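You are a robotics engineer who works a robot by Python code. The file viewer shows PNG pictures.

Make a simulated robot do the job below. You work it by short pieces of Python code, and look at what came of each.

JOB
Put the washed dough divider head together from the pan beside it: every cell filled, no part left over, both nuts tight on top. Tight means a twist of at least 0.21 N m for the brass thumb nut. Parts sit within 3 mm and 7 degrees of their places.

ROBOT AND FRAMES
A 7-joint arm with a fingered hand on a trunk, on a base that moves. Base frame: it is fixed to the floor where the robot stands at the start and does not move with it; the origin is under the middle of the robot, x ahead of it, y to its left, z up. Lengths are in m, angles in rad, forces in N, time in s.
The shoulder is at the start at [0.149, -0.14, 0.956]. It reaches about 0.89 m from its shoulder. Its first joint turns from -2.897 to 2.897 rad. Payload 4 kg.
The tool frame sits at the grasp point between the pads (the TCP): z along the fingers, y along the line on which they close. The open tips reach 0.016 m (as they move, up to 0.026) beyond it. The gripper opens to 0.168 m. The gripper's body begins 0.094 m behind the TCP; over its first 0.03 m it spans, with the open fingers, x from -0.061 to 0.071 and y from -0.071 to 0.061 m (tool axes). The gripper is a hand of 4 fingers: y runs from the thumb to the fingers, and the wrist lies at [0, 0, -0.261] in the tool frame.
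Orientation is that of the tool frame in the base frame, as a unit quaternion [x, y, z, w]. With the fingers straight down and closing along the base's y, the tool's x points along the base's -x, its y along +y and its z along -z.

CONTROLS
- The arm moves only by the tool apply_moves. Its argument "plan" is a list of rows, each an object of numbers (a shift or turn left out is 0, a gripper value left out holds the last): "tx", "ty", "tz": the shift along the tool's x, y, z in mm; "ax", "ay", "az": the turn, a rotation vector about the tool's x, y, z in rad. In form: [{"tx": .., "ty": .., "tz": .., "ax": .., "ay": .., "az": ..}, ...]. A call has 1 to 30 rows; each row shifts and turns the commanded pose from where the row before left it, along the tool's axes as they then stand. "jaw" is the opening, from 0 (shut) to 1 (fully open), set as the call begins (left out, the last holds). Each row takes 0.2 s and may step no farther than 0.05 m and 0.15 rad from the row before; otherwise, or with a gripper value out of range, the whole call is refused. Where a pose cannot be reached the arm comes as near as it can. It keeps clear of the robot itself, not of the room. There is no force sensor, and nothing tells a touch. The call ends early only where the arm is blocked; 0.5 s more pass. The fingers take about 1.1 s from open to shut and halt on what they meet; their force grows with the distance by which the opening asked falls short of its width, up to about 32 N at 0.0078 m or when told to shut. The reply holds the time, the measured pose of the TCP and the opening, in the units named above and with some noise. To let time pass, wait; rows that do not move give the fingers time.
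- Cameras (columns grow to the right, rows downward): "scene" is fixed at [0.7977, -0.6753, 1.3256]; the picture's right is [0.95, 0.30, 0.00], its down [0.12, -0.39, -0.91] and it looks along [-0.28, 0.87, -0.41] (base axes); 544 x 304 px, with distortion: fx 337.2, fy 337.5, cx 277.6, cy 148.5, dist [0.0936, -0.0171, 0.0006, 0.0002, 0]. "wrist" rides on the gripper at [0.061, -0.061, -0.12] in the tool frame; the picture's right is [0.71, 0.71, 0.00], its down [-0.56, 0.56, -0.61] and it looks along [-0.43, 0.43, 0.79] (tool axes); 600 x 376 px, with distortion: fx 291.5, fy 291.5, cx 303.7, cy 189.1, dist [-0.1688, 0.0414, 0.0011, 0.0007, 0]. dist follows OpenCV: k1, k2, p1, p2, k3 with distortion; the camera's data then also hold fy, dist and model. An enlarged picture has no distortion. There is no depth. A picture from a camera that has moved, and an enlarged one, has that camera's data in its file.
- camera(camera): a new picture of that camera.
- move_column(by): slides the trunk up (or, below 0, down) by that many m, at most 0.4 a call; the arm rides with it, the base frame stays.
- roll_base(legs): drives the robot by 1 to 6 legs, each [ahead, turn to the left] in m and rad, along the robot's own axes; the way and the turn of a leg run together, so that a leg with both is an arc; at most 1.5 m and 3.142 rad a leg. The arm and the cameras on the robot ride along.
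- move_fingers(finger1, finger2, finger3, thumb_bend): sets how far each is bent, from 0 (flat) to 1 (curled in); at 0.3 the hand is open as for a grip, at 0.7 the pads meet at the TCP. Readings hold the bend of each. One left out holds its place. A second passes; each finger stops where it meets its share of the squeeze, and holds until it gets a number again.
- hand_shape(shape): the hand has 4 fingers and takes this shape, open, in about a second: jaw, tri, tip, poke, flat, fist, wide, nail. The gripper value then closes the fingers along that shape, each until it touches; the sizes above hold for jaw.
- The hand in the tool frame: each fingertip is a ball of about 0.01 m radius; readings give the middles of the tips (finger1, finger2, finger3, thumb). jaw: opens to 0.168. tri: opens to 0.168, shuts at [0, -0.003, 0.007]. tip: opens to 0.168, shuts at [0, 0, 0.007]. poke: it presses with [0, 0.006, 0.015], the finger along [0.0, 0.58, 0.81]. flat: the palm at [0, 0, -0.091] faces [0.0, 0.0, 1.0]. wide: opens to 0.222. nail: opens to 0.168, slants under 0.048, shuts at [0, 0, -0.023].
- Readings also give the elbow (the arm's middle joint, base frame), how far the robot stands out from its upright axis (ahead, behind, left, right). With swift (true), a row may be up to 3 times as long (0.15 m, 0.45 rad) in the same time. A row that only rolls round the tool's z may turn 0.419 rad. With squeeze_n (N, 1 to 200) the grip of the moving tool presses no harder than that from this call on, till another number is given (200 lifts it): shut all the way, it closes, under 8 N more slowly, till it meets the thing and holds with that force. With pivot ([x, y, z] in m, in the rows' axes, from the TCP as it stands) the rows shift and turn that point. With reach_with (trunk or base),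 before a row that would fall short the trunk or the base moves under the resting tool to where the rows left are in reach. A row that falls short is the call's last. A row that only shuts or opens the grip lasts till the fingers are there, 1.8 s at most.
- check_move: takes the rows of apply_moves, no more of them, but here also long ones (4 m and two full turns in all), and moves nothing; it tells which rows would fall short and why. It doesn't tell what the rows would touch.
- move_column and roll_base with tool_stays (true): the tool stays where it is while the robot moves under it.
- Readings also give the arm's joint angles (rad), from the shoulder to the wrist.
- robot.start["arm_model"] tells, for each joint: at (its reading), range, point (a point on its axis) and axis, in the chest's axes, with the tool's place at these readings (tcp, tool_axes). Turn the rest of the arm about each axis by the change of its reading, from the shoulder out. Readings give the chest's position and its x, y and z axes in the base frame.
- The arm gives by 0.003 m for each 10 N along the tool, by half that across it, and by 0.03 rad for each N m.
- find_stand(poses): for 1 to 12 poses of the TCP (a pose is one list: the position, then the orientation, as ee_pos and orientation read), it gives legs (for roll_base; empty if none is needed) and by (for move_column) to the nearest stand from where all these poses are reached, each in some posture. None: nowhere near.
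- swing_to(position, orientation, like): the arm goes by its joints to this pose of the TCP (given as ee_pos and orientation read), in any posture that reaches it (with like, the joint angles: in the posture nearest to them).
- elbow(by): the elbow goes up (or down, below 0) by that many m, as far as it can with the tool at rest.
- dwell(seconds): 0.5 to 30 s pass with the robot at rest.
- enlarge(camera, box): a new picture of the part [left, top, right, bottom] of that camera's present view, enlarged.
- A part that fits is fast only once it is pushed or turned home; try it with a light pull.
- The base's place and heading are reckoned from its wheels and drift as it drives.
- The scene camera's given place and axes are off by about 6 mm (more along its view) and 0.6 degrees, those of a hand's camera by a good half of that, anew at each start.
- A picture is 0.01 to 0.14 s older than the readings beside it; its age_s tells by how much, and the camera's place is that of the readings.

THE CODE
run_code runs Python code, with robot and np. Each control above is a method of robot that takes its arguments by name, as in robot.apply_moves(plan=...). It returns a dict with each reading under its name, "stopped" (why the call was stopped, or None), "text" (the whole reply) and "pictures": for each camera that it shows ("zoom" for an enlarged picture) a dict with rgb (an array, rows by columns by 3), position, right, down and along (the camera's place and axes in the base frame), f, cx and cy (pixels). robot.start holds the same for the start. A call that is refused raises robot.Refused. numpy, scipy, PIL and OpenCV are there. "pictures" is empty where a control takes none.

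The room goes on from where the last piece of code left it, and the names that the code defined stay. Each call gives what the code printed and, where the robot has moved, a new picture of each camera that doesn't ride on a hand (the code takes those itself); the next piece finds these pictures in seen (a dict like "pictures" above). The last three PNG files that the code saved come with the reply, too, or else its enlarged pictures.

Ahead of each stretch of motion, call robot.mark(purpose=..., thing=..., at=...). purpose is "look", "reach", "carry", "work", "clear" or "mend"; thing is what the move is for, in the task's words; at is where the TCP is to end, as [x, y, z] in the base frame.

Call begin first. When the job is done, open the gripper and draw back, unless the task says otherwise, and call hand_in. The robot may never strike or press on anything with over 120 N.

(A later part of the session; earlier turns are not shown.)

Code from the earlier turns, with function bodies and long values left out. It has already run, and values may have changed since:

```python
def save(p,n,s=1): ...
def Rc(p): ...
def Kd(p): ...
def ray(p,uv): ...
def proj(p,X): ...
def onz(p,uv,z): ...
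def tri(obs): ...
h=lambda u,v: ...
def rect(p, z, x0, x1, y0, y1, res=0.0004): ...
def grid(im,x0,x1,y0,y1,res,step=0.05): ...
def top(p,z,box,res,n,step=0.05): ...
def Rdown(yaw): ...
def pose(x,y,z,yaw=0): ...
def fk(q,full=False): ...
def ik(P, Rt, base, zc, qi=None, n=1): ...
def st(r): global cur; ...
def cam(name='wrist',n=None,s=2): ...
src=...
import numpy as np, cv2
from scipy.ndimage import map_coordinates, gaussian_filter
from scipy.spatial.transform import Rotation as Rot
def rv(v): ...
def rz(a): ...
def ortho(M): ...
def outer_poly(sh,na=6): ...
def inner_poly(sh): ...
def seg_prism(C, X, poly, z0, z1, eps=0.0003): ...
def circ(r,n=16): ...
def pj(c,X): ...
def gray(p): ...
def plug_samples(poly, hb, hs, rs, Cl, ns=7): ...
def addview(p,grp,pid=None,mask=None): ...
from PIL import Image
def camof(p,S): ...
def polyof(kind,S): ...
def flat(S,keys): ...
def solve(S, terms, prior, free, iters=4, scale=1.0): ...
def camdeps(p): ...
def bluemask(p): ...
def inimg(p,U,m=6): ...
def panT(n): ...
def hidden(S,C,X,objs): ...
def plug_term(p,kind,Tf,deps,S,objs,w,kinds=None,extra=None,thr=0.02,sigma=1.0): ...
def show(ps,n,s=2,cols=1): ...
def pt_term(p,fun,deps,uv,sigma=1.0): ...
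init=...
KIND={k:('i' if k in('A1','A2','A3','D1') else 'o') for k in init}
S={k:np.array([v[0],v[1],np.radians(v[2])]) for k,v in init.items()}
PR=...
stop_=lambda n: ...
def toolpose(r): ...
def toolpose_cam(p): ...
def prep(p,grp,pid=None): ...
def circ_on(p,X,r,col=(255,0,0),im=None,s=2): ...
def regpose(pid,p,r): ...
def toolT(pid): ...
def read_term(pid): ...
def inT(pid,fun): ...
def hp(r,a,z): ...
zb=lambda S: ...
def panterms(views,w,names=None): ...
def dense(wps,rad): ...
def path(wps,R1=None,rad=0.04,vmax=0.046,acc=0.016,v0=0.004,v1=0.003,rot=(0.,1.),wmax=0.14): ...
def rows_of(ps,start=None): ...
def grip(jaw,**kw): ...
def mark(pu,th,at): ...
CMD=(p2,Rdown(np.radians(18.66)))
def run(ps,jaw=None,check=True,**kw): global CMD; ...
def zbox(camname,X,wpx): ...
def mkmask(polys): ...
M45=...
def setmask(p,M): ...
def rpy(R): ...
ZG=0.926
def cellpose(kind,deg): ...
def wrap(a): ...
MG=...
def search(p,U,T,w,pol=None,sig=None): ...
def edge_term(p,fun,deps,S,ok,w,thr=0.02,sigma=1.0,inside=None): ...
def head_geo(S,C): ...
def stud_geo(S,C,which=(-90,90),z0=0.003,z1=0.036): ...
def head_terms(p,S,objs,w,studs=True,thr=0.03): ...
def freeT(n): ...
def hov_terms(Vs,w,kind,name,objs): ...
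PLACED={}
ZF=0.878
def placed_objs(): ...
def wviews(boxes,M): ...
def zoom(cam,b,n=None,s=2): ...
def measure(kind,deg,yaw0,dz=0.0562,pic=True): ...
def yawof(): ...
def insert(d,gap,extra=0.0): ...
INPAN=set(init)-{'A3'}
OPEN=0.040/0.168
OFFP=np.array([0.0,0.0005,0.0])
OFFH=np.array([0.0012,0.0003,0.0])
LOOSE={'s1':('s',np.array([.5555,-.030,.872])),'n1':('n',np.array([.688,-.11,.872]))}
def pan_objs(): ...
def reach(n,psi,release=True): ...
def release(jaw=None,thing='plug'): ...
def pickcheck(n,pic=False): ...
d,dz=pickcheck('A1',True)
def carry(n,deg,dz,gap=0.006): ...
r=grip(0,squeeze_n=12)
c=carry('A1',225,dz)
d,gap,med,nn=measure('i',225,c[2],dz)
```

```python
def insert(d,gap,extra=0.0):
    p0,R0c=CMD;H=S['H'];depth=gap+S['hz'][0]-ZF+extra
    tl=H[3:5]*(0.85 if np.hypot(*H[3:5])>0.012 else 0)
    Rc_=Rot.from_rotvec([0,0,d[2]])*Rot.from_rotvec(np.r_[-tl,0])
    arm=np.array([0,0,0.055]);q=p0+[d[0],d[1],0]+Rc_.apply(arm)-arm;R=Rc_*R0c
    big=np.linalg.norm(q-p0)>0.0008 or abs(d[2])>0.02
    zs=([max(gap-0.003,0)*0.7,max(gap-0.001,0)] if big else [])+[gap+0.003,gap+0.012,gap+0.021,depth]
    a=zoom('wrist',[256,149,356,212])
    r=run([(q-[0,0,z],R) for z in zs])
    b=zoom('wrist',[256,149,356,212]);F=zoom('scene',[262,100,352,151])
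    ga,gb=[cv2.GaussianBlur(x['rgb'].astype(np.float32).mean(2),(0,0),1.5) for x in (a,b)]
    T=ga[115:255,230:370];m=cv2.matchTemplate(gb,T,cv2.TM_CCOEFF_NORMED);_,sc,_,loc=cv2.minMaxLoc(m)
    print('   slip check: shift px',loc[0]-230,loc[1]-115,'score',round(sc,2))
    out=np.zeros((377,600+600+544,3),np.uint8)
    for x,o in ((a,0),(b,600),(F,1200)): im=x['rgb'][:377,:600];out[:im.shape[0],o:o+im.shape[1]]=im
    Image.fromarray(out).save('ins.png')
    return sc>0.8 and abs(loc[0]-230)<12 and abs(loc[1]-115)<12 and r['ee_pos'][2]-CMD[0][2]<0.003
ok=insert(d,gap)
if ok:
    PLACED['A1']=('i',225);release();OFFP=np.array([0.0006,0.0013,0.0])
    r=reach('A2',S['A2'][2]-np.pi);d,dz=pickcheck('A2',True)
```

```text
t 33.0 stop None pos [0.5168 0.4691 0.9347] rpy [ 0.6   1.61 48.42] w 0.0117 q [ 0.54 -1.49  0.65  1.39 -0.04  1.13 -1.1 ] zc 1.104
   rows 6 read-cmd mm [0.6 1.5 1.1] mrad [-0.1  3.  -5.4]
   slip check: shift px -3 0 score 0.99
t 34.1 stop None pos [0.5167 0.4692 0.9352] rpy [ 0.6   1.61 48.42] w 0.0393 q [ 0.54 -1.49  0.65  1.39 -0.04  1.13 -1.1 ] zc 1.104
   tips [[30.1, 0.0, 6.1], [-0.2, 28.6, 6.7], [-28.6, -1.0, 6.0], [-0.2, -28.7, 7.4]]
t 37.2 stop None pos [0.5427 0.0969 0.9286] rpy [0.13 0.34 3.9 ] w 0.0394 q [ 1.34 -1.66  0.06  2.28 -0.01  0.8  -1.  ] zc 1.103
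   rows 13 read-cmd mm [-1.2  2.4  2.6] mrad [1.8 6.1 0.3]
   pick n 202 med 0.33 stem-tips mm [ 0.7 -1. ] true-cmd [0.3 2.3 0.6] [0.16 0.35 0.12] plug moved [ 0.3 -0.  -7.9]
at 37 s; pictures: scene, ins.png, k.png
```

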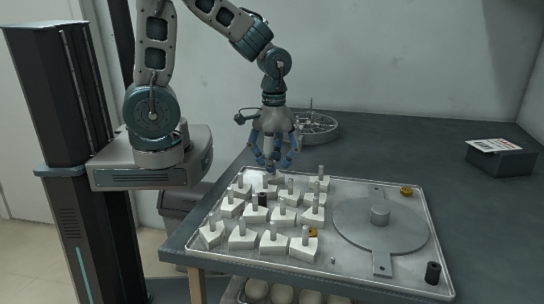

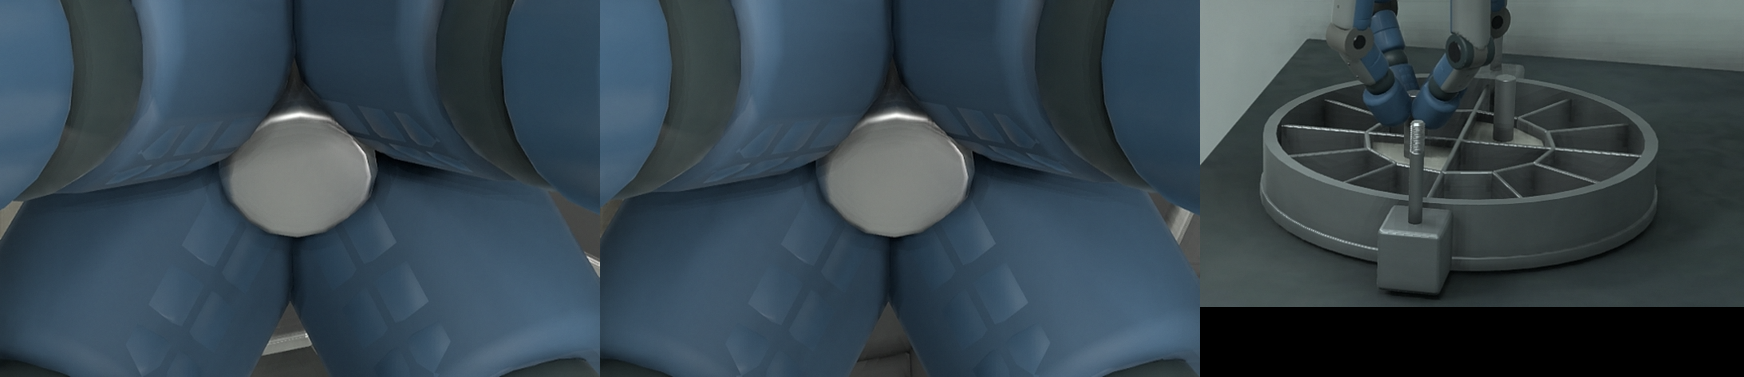

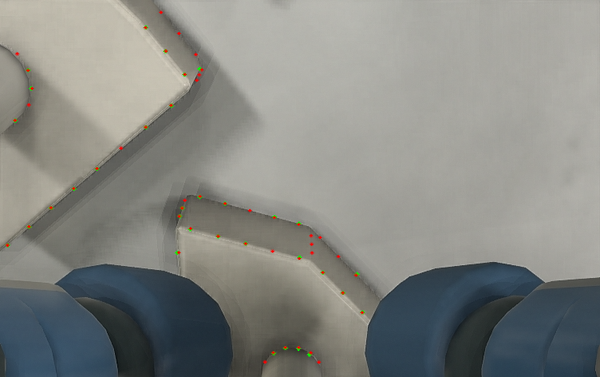

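```python
def cycle(n,deg,dz,nxt=None,psi=None):
    grip(0,squeeze_n=12)
    c=carry(n,deg,dz)
    d,gap,med,nn=measure(KIND[n],deg,c[2],dz)
    if not(med<0.6 and nn>35 and np.hypot(*d[:2])<0.004 and abs(d[2])<0.06 and 0.002<gap<0.01 and np.hypot(*S['H'][3:5])<0.06):
        print('HOLD');return None,(d,gap)
    if not insert(d,gap): print('INSERT?');return None,(d,gap)
    PLACED[n]=(KIND[n],deg)
    if nxt is None: return None,None
    release();reach(nxt,psi);return pickcheck(nxt)
OFFP=np.array([0.0005,0.0019,0.0])
d,dz=cycle('A2',135,dz,'D1',S['D1'][2])
```

```text
t 39.0 stop None pos [0.5429 0.0971 0.9287] rpy [0.12 0.23 3.9 ] w 0.0108 q [ 1.34 -1.66  0.06  2.28 -0.01  0.8  -1.  ] zc 1.103
   tips [[13.0, -0.6, 7.5], [0.1, 13.7, 6.5], [-14.5, -0.3, 6.0], [0.0, -14.2, 6.1]]
t 42.7 stop None pos [0.5137 0.5175 0.9667] rpy [  0.     0.   -41.84] w 0.0101 q [ 0.42 -1.41  0.69  1.19 -0.    1.25  0.48] zc 1.102
   rows 15 read-cmd mm [1.1 2.2 1.7] mrad [ 0. -0.  1.]
   fit n 206 82 med 0.25 0.2 | to cell mm [-0.78  0.54] deg -0.17 gap 5.7 tilt [-0.4  0.3] sd [0.1 0.1 0.2 5.2 3.9 3. ]
   hand true-cmd [1.4 1.8 0.9] [0.08 0.09 0.14] plug in tool [-1.9 -1.2 55.3]
t 44.4 stop None pos [0.5109 0.5176 0.9338] rpy [-4.00e-02  1.10e-01 -4.22e+01] w 0.0101 q [ 0.43 -1.43  0.74  1.23 -0.    1.17  0.5 ] zc 1.102
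   rows 6 read-cmd mm [-0.9  1.8  1.4] mrad [ 0.7  1.9 -2.3]
   slip check: shift px -2 -1 score 0.99
t 45.6 stop None pos [0.5112 0.5182 0.9333] rpy [-4.00e-02  1.10e-01 -4.22e+01] w 0.0397 q [ 0.43 -1.43  0.74  1.23 -0.    1.17  0.5 ] zc 1.102
   tips [[30.1, -0.1, 7.4], [0.4, 28.6, 6.9], [-29.9, 0.1, 6.7], [0.0, -29.1, 5.9]]
t 50.0 stop None pos [ 0.4988 -0.171   0.9277] rpy [0.01 0.23 3.67] w 0.0397 q [ 1.82 -1.22  0.    2.35  0.    0.79 -1.91] zc 1.103
   rows 20 read-cmd mm [0.1 1.8 1.7] mrad [-0.1  4.  -2.4]
   pick n 49 med 0.43 stem-tips mm [ 1.2 -1. ] true-cmd [-0.4  2.3  3. ] [ 0.    0.19 -0.13] plug moved [  0.2  -0.6 -25.4]
at 50 s; pictures: scene, m.png, ins.png
```

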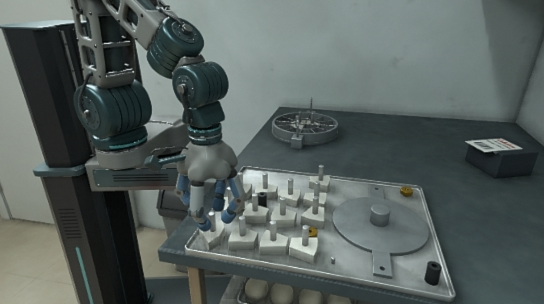

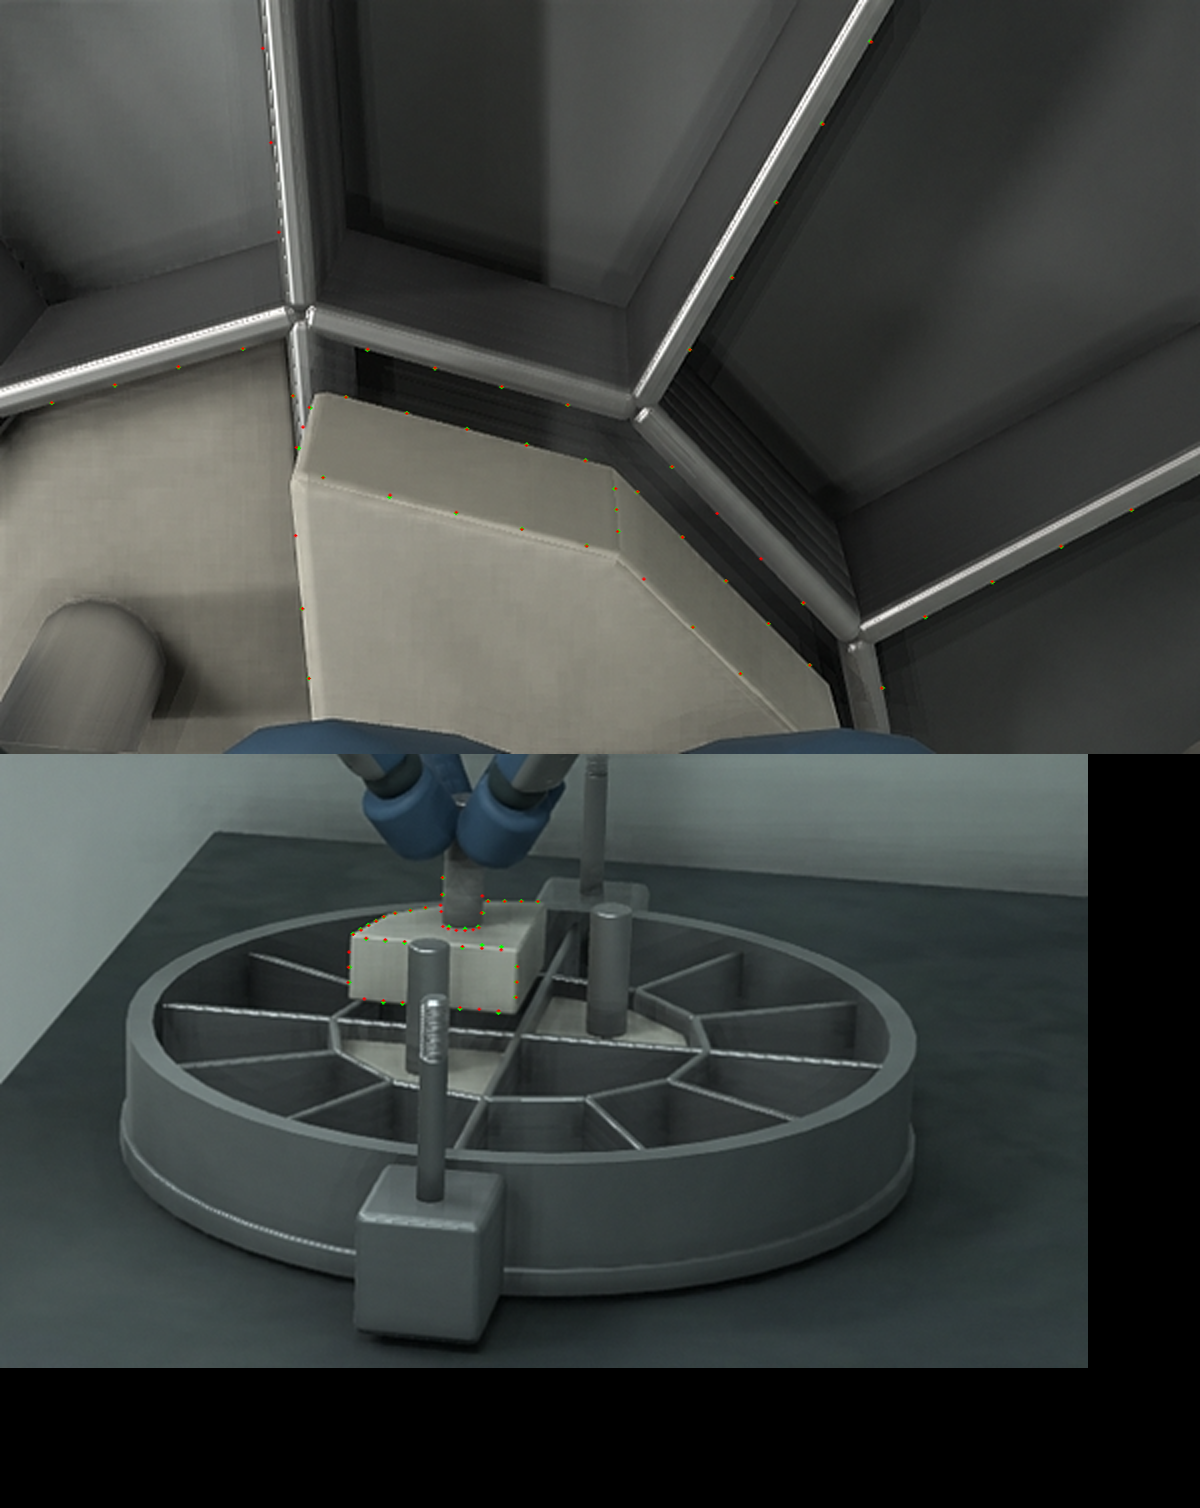

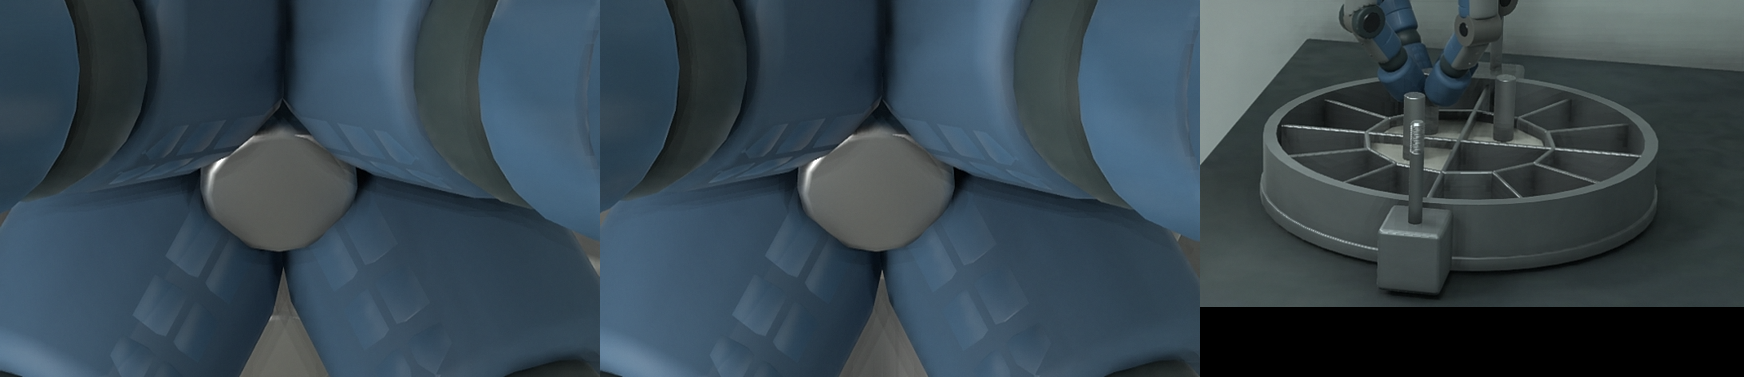

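```python
PLAN=[('A4',75,65),('B4',105,30),('B2',285,25),('C3',255,60),('B3',45,50),('B1',15,50),('C1',135,40),('C4',315,40),('C2',165,40),('D4',345,45),('D3',225,50),('D2',195,45)]
def psi_of(n,rho):
    a=np.degrees(S[n][2])+rho; return np.radians((a+80)%90-80)
print([(n,round(np.degrees(psi_of(n,rho))),round(np.degrees(psi_of(n,rho)+wrap(cellpose('o',dg)[2]-S[n][2])))) for n,dg,rho in PLAN])
OFFP=np.array([0.0003,0.002,0.0]);OFFH=np.array([0.0008,0.0005,0])
n,dg,rho=PLAN[0]
d,dz=cycle('D1',315,0.0558,n,psi_of(n,rho))
```

```text
[('A4', -21, 53), ('B4', -56, 48), ('B2', -55, 43), ('C3', -26, 48), ('B3', -36, 8), ('B1', -36, -22), ('C1', -48, -2), ('C4', -55, -2), ('C2', -46, -62), ('D4', -41, -57), ('D3', -36, 8), ('D2', -41, -27)]
t 51.8 stop None pos [ 0.4991 -0.1708  0.9278] rpy [-0.11  0.23  3.67] w 0.0111 q [ 1.82 -1.22  0.    2.35  0.01  0.79 -1.91] zc 1.103
   tips [[12.5, 0.0, 6.7], [0.5, 14.2, 7.0], [-14.4, 0.5, 7.9], [-0.3, -13.7, 5.9]]
t 56.3 stop None pos [0.5633 0.4705 0.9661] rpy [ -0.15   0.07 -41.84] w 0.0113 q [ 0.55 -1.42  0.66  1.25 -0.    1.23  0.36] zc 1.103
   rows 20 read-cmd mm [-0.7  1.2  0.3] mrad [-1.2  2.6  1. ]
   fit n 270 97 med 0.23 0.21 | to cell mm [-0.78  0.37] deg 0.22 gap 6.3 tilt [-0.1  0.2] sd [0.1 0.1 0.1 5.5 3.5 3.1]
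   hand true-cmd [0.3 1.4 1.3] [-0.03  0.2   0.03] plug in tool [-2.  -0.1 56. ]
t 58.1 stop None pos [0.5634 0.4707 0.9353] rpy [-4.000e-02  1.100e-01 -4.184e+01] w 0.0115 q [ 0.56 -1.43  0.7   1.29 -0.    1.14  0.36] zc 1.103
   rows 6 read-cmd mm [0.2 1.  2.6] mrad [ 0.7  1.9 -2.9]
   slip check: shift px -2 1 score 0.99
t 59.2 stop None pos [0.5635 0.4708 0.9352] rpy [-4.000e-02  1.100e-01 -4.194e+01] w 0.0404 q [ 0.56 -1.43  0.7   1.29 -0.    1.14  0.36] zc 1.103
   tips [[29.9, 0.1, 6.5], [-0.6, 29.4, 6.4], [-29.0, -0.5, 5.6], [0.1, -29.6, 6.8]]
t 62.5 stop None pos [0.6715 0.1064 0.9269] rpy [  0.09   0.13 -20.73] w 0.0405 q [ 1.33 -1.47  0.44  1.77 -0.    0.94 -0.74] zc 1.105
   rows 14 read-cmd mm [-0.   3.5  0.9] mrad [2.3 1.6 2.4]
   pick n 161 med 0.45 stem-tips mm [-0.9 -1.3] true-cmd [0.8 3.2 0.7] [0.11 0.05 0.34] plug moved [-0.3 -0.1  7.3]
at 62 s; pictures: scene, m.png, ins.png
```

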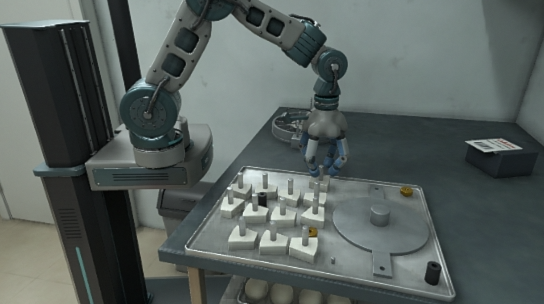

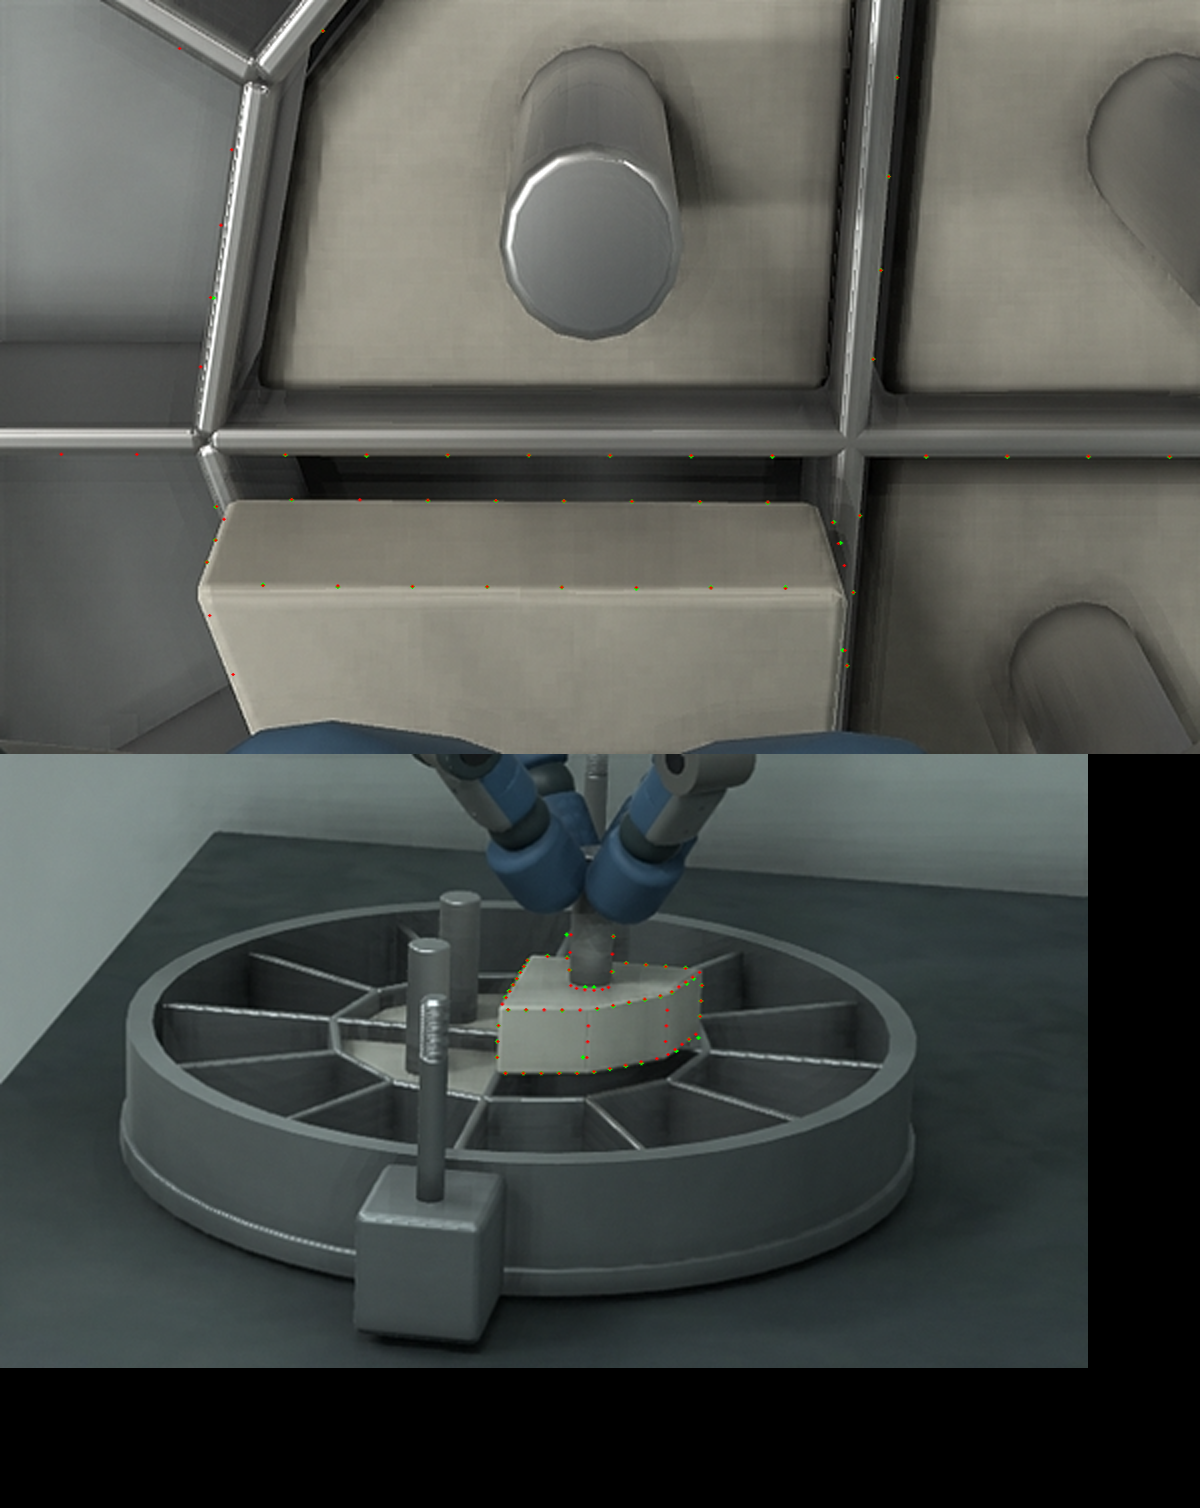

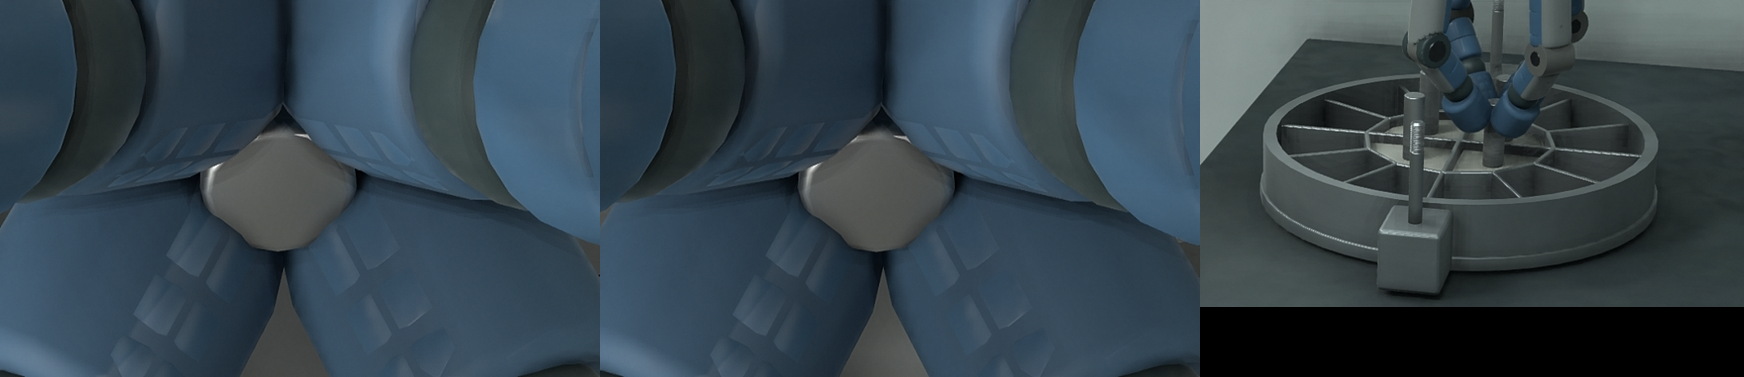

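```python
def insert(d,gap,extra=0.0,rim=0.004):
    p0,R0c=CMD;H=S['H'];depth=gap+S['hz'][0]-ZF+extra
    tl=H[3:5]*(0.85 if np.hypot(*H[3:5])>0.012 else 0)
    Rc_=Rot.from_rotvec([0,0,d[2]])*Rot.from_rotvec(np.r_[-tl,0])
    arm=np.array([0,0,0.055]);q=p0+[d[0],d[1],0]+Rc_.apply(arm)-arm;R=Rc_*R0c
    big=np.linalg.norm(q-p0)>0.0008 or abs(d[2])>0.02;g=gap-rim
    zs=([max(g-0.003,0)*0.7,max(g-0.001,0)] if big else [g*.6])+[g+0.003,gap+0.005,gap+0.014,gap+0.022,depth]
    a=zoom('wrist',[256,149,356,212])
    r=run([(q-[0,0,z],R) for z in zs])
    b=zoom('wrist',[256,149,356,212]);F=zoom('scene',[262,100,352,151])
    ga,gb=[cv2.GaussianBlur(x['rgb'].astype(np.float32).mean(2),(0,0),1.5) for x in (a,b)]
    T=ga[115:255,230:370];m=cv2.matchTemplate(gb,T,cv2.TM_CCOEFF_NORMED);_,sc,_,loc=cv2.minMaxLoc(m)
    print('   slip check: shift px',loc[0]-230,loc[1]-115,'score',round(sc,2))
    out=np.zeros((307,300+300+544,3),np.uint8)
    out[:,:300]=a['rgb'][35:342,150:450];out[:,300:600]=b['rgb'][35:342,150:450];out[:,600:]=F['rgb'][:307,:544]
    Image.fromarray(out).save('ins.png')
    return sc>0.8 and abs(loc[0]-230)<14 and abs(loc[1]-115)<12 and r['ee_pos'][2]-CMD[0][2]<0.0035
def cycle(i,dz,go=True):
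    n,deg,rho=PLAN[i];dz=float(np.clip(dz,0.0548,0.0562))
    grip(0,squeeze_n=12)
    c=carry(n,deg,dz,gap=0.009)
    d,gap,med,nn=measure(KIND[n],deg,c[2],dz)
    im=Image.open('m.png');im.resize((im.width*2//3,im.height*2//3),Image.LANCZOS).crop((0,0,800,912)).save('m.png')
    if not(med<0.6 and nn>35 and np.hypot(*d[:2])<0.004 and abs(d[2])<0.06 and 0.0055<gap<0.013 and np.hypot(*S['H'][3:5])<0.06):
        print('HOLD');return None,(d,gap)
    if not insert(d,gap): print('INSERT?');return None,(d,gap)
    PLACED[n]=(KIND[n],deg)
    if i+1>=len(PLAN) or not go: return None,None
    nxt,_,rho=PLAN[i+1];release();reach(nxt,psi_of(nxt,rho));return pickcheck(nxt)
OFFP=np.array([0.0003,0.0028,0.0])
d,dz=cycle(0,dz)
```

```text
t 64.2 stop None pos [0.6713 0.1064 0.9271] rpy [-2.000e-02  1.100e-01 -2.073e+01] w 0.0111 q [ 1.33 -1.47  0.44  1.77 -0.    0.94 -0.74] zc 1.105
   tips [[12.3, 0.4, 6.4], [0.1, 14.2, 5.8], [-14.5, -0.2, 6.0], [0.2, -12.7, 5.7]]
t 68.3 stop None pos [0.5565 0.5785 0.9696] rpy [-0.   -0.26 53.23] w 0.0105 q [ 0.11 -1.02  0.81  0.99  0.    1.34 -1.26] zc 1.104
   rows 17 read-cmd mm [-0.2 -0.2  1.5] mrad [ 3.6 -2.7  2.2]
   fit n 238 101 med 0.22 0.29 | to cell mm [-0.6  -1.25] deg -0.97 gap 8.6 tilt [ 0.3 -0.8] sd [0.1 0.1 0.2 3.8 5.  3.4]
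   hand true-cmd [ 0.2 -0.4  0.5] [ 0.13 -0.15  0.11] plug in tool [-2.3  0.2 55.1]
t 70.3 stop None pos [0.5568 0.5779 0.9358] rpy [ 0.71  0.67 52.21] w 0.0105 q [ 0.12 -1.02  0.86  1.02 -0.04  1.27 -1.21] zc 1.104
   rows 7 read-cmd mm [0.1 0.2 3.2] mrad [3.3 5.5 1.1]
   slip check: shift px 0 1 score 1.0
t 71.4 stop None pos [0.5568 0.5782 0.9357] rpy [ 0.66  0.57 52.21] w 0.0398 q [ 0.12 -1.02  0.86  1.02 -0.04  1.27 -1.21] zc 1.104
   tips [[29.1, 0.1, 7.0], [0.2, 29.4, 5.6], [-29.4, 0.3, 6.0], [0.8, -28.9, 7.3]]
t 75.6 stop None pos [0.6774 0.0137 0.927 ] rpy [  0.1    0.31 -55.69] w 0.04 q [ 1.23 -1.12  0.29  1.97 -0.01  0.88 -0.38] zc 1.104
   rows 19 read-cmd mm [-0.1 -0.8  1. ] mrad [5.4 1.7 3.7]
   pick n 199 med 0.39 stem-tips mm [0.2 2.2] true-cmd [0.1 0.6 1.9] [0.2  0.39 0.24] plug moved [-0.   0.1 -6.8]
at 76 s; pictures: scene, m.png, ins.png
```

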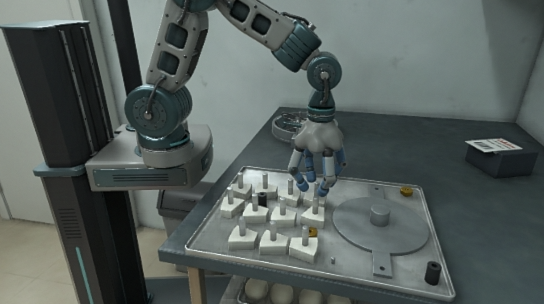

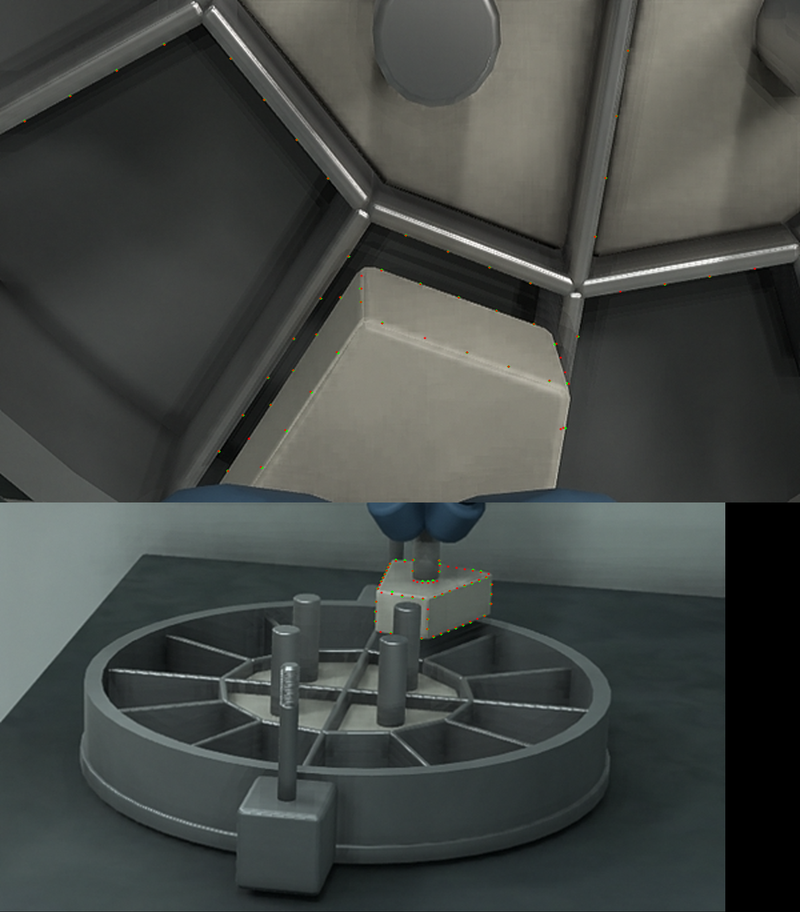

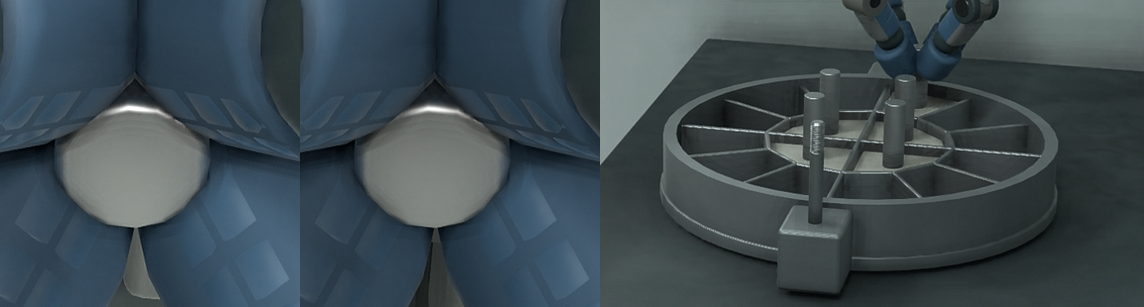

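```python
def close_on(d,sq=12):
    if d is not None and np.hypot(*d)>0.0014:
        q=(CMD[0]+[d[0],d[1],0],CMD[1]);r=run([q]*6,jaw=0,squeeze_n=sq,check=False);print('   tips',(np.array(r['fingertips'])*1000).round(1).tolist())
    else: r=grip(0,squeeze_n=sq)
    return r
def cycle(i,d,dz,go=True):
    n,deg,rho=PLAN[i];dz=float(np.clip(dz,0.0548,0.0562))
    r=close_on(d)
    rr=np.linalg.norm(np.array(r['fingertips'])[:,:2],axis=1)
    if rr.max()>0.0185 or rr.mean()<0.012: print('GRIP?');return None,None
    c=carry(n,deg,dz,gap=0.009)
    d,gap,med,nn=measure(KIND[n],deg,c[2],dz)
    im=Image.open('m.png');im.resize((im.width*2//3,im.height*2//3),Image.LANCZOS).crop((0,0,800,912)).save('m.png')
    if not(med<0.6 and nn>35 and np.hypot(*d[:2])<0.004 and abs(d[2])<0.06 and 0.0055<gap<0.013 and np.hypot(*S['H'][3:5])<0.06):
        print('HOLD');return None,(d,gap)
    if not insert(d,gap): print('INSERT?');return None,(d,gap)
    PLACED[n]=(KIND[n],deg)
    if i+1>=len(PLAN) or not go: return None,None
    nxt,_,rho=PLAN[i+1];release();reach(nxt,psi_of(nxt,rho));return pickcheck(nxt)
OFFP=np.array([0.0003,0.0019,0.0])
d,dz=cycle(1,d,dz)
```

```text
t 77.2 stop None pos [0.6761 0.0169 0.9265] rpy [  0.1    0.31 -55.69] w 0.0078 q [ 1.23 -1.12  0.29  1.97 -0.01  0.88 -0.37] zc 1.104
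   rows 6 read-cmd mm [-1.6  0.2  0.5] mrad [5.4 1.7 3.7]
   tips [[13.5, -0.6, 5.8], [-0.5, 16.4, 5.6], [-14.3, 0.1, 5.7], [0.4, -10.8, 6.5]]
t 81.8 stop None pos [0.5114 0.5781 0.9737] rpy [ 0.15  0.06 48.05] w 0.008 q [ 0.11 -1.11  0.74  1.09 -0.02  1.31 -1.08] zc 1.103
   rows 20 read-cmd mm [0.4 1.9 4.5] mrad [ 1.   2.6 -0.9]
   fit n 194 54 med 0.17 0.27 | to cell mm [0.07 0.12] deg 0.65 gap 13.2 tilt [0.7 0.3] sd [0.2 0.2 0.2 7.6 8.6 7.1]
   hand true-cmd [1.7 1.5 3.5] [ 0.27  0.19 -0.04] plug in tool [ 1.3 -0.3 54.7]
HOLD
at 82 s; pictures: scene, m.png
```

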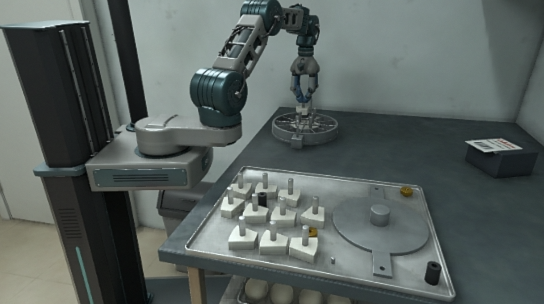

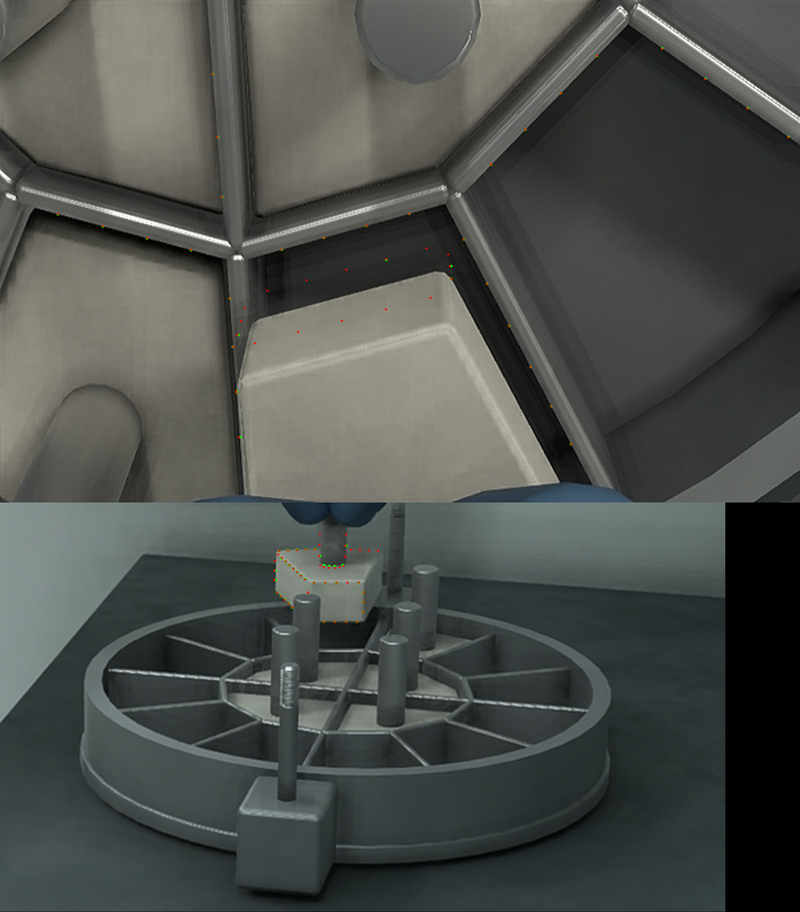

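```python
def edge_score(p,X,T,ok,blur):
    k='gg%g'%blur
    if k not in p:
        g=gaussian_filter(gray(p),blur);p[k]=np.gradient(g)
    c=camof(p,S);U=pj(c,X[ok]);t=pj(c,X[ok]+1e-4*T[ok])-U;t/=np.linalg.norm(t,axis=1)[:,None]+1e-12
    gy,gx=[map_coordinates(a,[U[:,1],U[:,0]],order=1,mode='nearest') for a in p[k]]
    return (np.minimum(np.abs(-t[:,1]*gx+t[:,0]*gy)*blur,0.15)*inimg(p,U)).sum()
def coarse(vs,kind,objs):
    pre=[]
    R,t=freeT('H')(S)
    for v,bl,wt in vs:
        c=camof(v,S);X,T,V,K=plug_samples(polyof(kind,S),*S['dim'],(c[1]-t)@R);X=X@R.T+t;T=T@R.T
        pre.append((v,X,T,V&(K<5)&~hidden(S,c[1],X,objs),bl,wt))
    best=(-1,None)
    for dx in np.arange(-5,5.1,.7):
        for dy in np.arange(-5,5.1,.7):
            for dz in (-1,0,1):
                d=np.array([dx,dy,dz])/1000;s=sum(wt*edge_score(v,X+d,T,ok,bl) for v,X,T,ok,bl,wt in pre)
                if s>best[0]: best=(s,d)
    return best[1]
def measure(kind,deg,yaw0,dz=0.0555,pic=True):
    V,pid=wviews(([225,30,385,130],[90,0,330,150],[310,0,550,150]),MG)
    F=prep(zoom('scene',[262,98,352,149]),'scene');key='pose%d'%pid
    pr={**PR,key:(np.zeros(6),[.001]*3+[.003]*3)}
    R,p=toolT(pid)(S);S['H']=np.r_[p+R@[0,0,dz],0,0,yaw0]
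    objs=placed_objs()+[(kind,freeT('H'))]
    for w in (9,5):
        t=[]
        for v in V[1:]: v['dbg']=[];t+=head_terms(v,S,objs,w)
        solve(S,t+[read_term(pid)],pr,[key],iters=2,scale=w/3)
    R,p=toolT(pid)(S);S['H']=np.r_[p+R@[0,0,dz],0,0,yaw0]
    S['H'][:3]+=coarse([(V[0],2.5,1),(F,1.2,1)],kind,objs);pr['H']=(S['H'].copy(),[.003,.003,.003,.02,.02,.05])
    for w in (9,6,4,3,2.5):
        t=[];tp=[];cnt=[0,0]
        for v in V+[F]:
            v['dbg']=[]
            if v is not F: t+=head_terms(v,S,objs,min(w,4))
            q=plug_term(v,kind,freeT('H'),['H'],S,objs,w if v is not F else max(2.5,w*.5),kinds=[0,1,2,3,4,5])
            if q:
                tp.append(q)
                if v is V[0]: cnt=[len(a) for a in v['dbg'][-1]]
        r_,sd=solve(S,t+tp+[read_term(pid)],pr,[key,'H'],iters=2,scale=w/3)
    rp=np.concatenate([f(S) for f,_ in tp]);c=cellpose(kind,deg);H=S['H'];R,p=toolT(pid)(S)
    d=np.r_[c[:2]-H[:2],wrap(c[2]-H[5])];gap=H[2]-S['hz'][0]
    print('   fit n',len(r_),len(rp),'wrist hits',cnt,'med',np.median(np.abs(r_)).round(2),np.median(np.abs(rp)).round(2),'| to cell mm',(d[:2]*1000).round(2),'deg',np.degrees(d[2]).round(2),'gap',round(gap*1000,1),'tilt',np.degrees(H[3:5]).round(1),'sd',(sd['H']*1000).round(1))
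    print('   hand true-cmd',((p-CMD[0])*1000).round(1),(rpy(R)-rpy(CMD[1])).round(2),'plug in tool',(R.T@(H[:3]-p)*1000).round(1))
    if pic: show([V[0],F],'m',s=2)
    return d,gap,(np.median(np.abs(rp)) if cnt[1]>0.6*cnt[0] else 9),len(rp)
st(robot.dwell(seconds=0.5))
c=cellpose('o',105);d,gap,med,nn=measure('o',105,c[2])
```

```text
t 82.3 stop None pos [0.5115 0.578  0.9738] rpy [ 0.15  0.06 48.05] w 0.008 q [ 0.11 -1.11  0.74  1.09 -0.02  1.31 -1.07] zc 1.103
   fit n 209 68 wrist hits [18, 11] med 0.2 0.41 | to cell mm [ 0.43 -3.11] deg 0.39 gap 12.4 tilt [0.4 0.2] sd [0.2 0.1 0.2 5.7 9.3 6.5]
   hand true-cmd [1.8 1.3 3.7] [ 0.27  0.17 -0.06] plug in tool [-0.9  2.3 55.7]
at 82 s; pictures: scene, m.png
```

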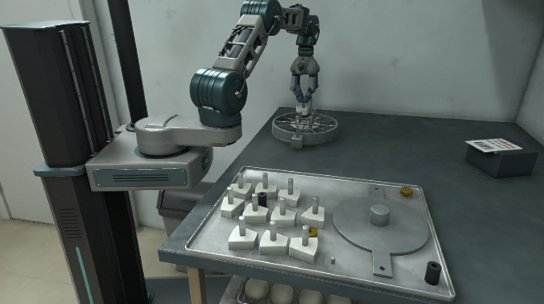

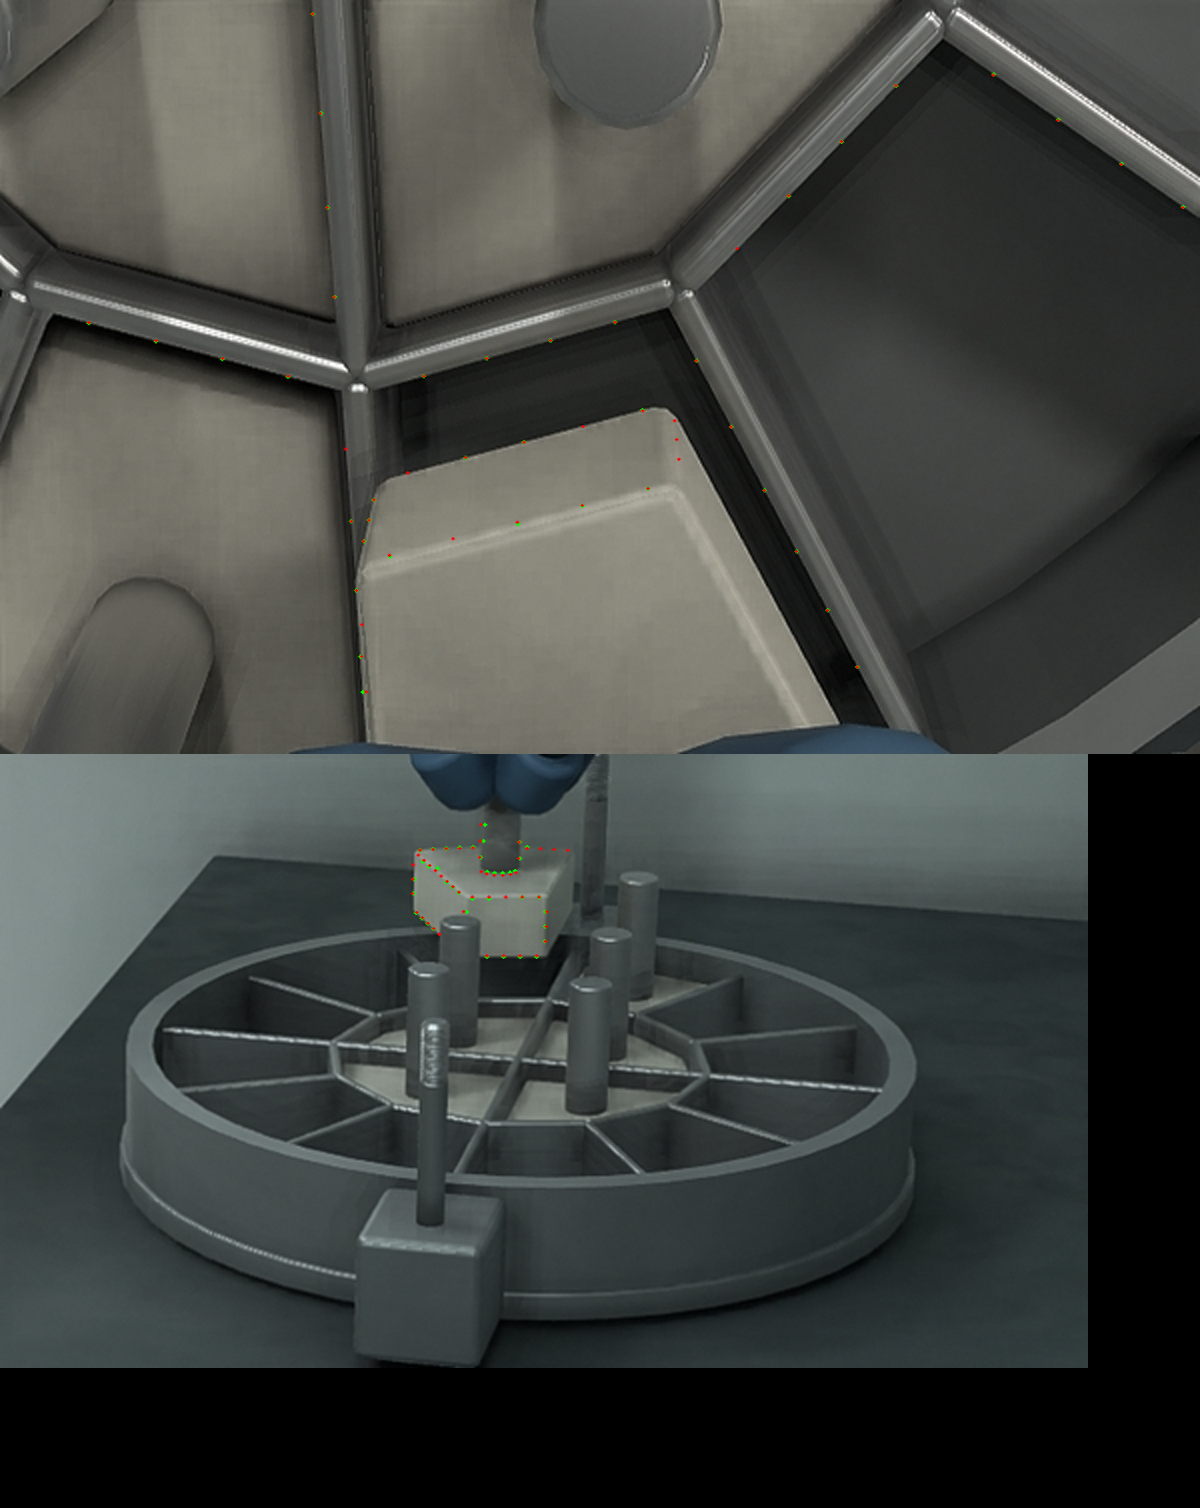

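```python
src=src.replace("np.full(m,face[i]<0 or face[i]>.2),np.full(m,face[i]>.2)","np.full(m,face[i]<-.01 or face[i]>.2),np.full(m,face[i]>.03)")
_keep=search;exec(src);search=_keep
def nudge(d,gap,togap):
    p0,R0c=CMD;R=Rot.from_rotvec([0,0,d[2]])*R0c;dz=max(gap-togap,0)
    return run([(p0+[d[0]*.8,d[1]*.8,-dz*.5],R),(p0+[d[0],d[1],-dz],R)],check=False)
def small():
    im=Image.open('m.png');im.resize((im.width*2//3,im.height*2//3),Image.LANCZOS).crop((0,0,800,912)).save('m.png')
def good(d,gap,med,nn): return med<0.6 and nn>35 and np.hypot(*d[:2])<0.006 and abs(d[2])<0.06 and 0.0045<gap<0.015 and np.hypot(*S['H'][3:5])<0.06
def finish(i,d,gap,go=True):
    n,deg,rho=PLAN[i];c=cellpose('o',deg)
    if np.hypot(*d[:2])>0.002:
        nudge(d,gap,0.0065);d,gap,med,nn=measure('o',deg,c[2]);small()
        if not good(d,gap,med,nn) or np.hypot(*d[:2])>0.002: print('HOLD2');return None,(d,gap)
    if not insert(d,gap): print('INSERT?');return None,(d,gap)
    PLACED[n]=(KIND[n],deg)
    if i+1>=len(PLAN) or not go: return None,None
    nxt,_,rho=PLAN[i+1];release();reach(nxt,psi_of(nxt,rho));return pickcheck(nxt)
def cycle(i,d,dz,go=True):
    n,deg,rho=PLAN[i];dz=float(np.clip(dz,0.0548,0.0562))
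    r=close_on(d)
    rr=np.linalg.norm(np.array(r['fingertips'])[:,:2],axis=1)
    if rr.max()>0.0185 or rr.mean()<0.012: print('GRIP?');return None,None
    c=carry(n,deg,dz,gap=0.009)
    d,gap,med,nn=measure(KIND[n],deg,c[2],dz);small()
    if not good(d,gap,med,nn): print('HOLD');return None,(d,gap)
    return finish(i,d,gap,go)
d,dz=finish(1,d,gap)
```

```text
t 83.2 stop None pos [0.5132 0.5749 0.9669] rpy [ 0.15  0.06 48.67] w 0.0076 q [ 0.13 -1.12  0.74  1.11 -0.02  1.29 -1.08] zc 1.103
   rows 2 read-cmd mm [1.7 1.8 3.6] mrad [1.  2.6 3.1]
   fit n 203 83 wrist hits [28, 19] med 0.22 0.5 | to cell mm [-1.43  5.46] deg 0.92 gap 7.4 tilt [ 2.8 -1.4] sd [0.1 0.1 0.2 4.9 6.5 4. ]
   hand true-cmd [1.7 1.7 2.2] [0.24 0.18 0.04] plug in tool [ 2.4 -2.7 53.3]
HOLD2
at 83 s; pictures: scene, m.png
```

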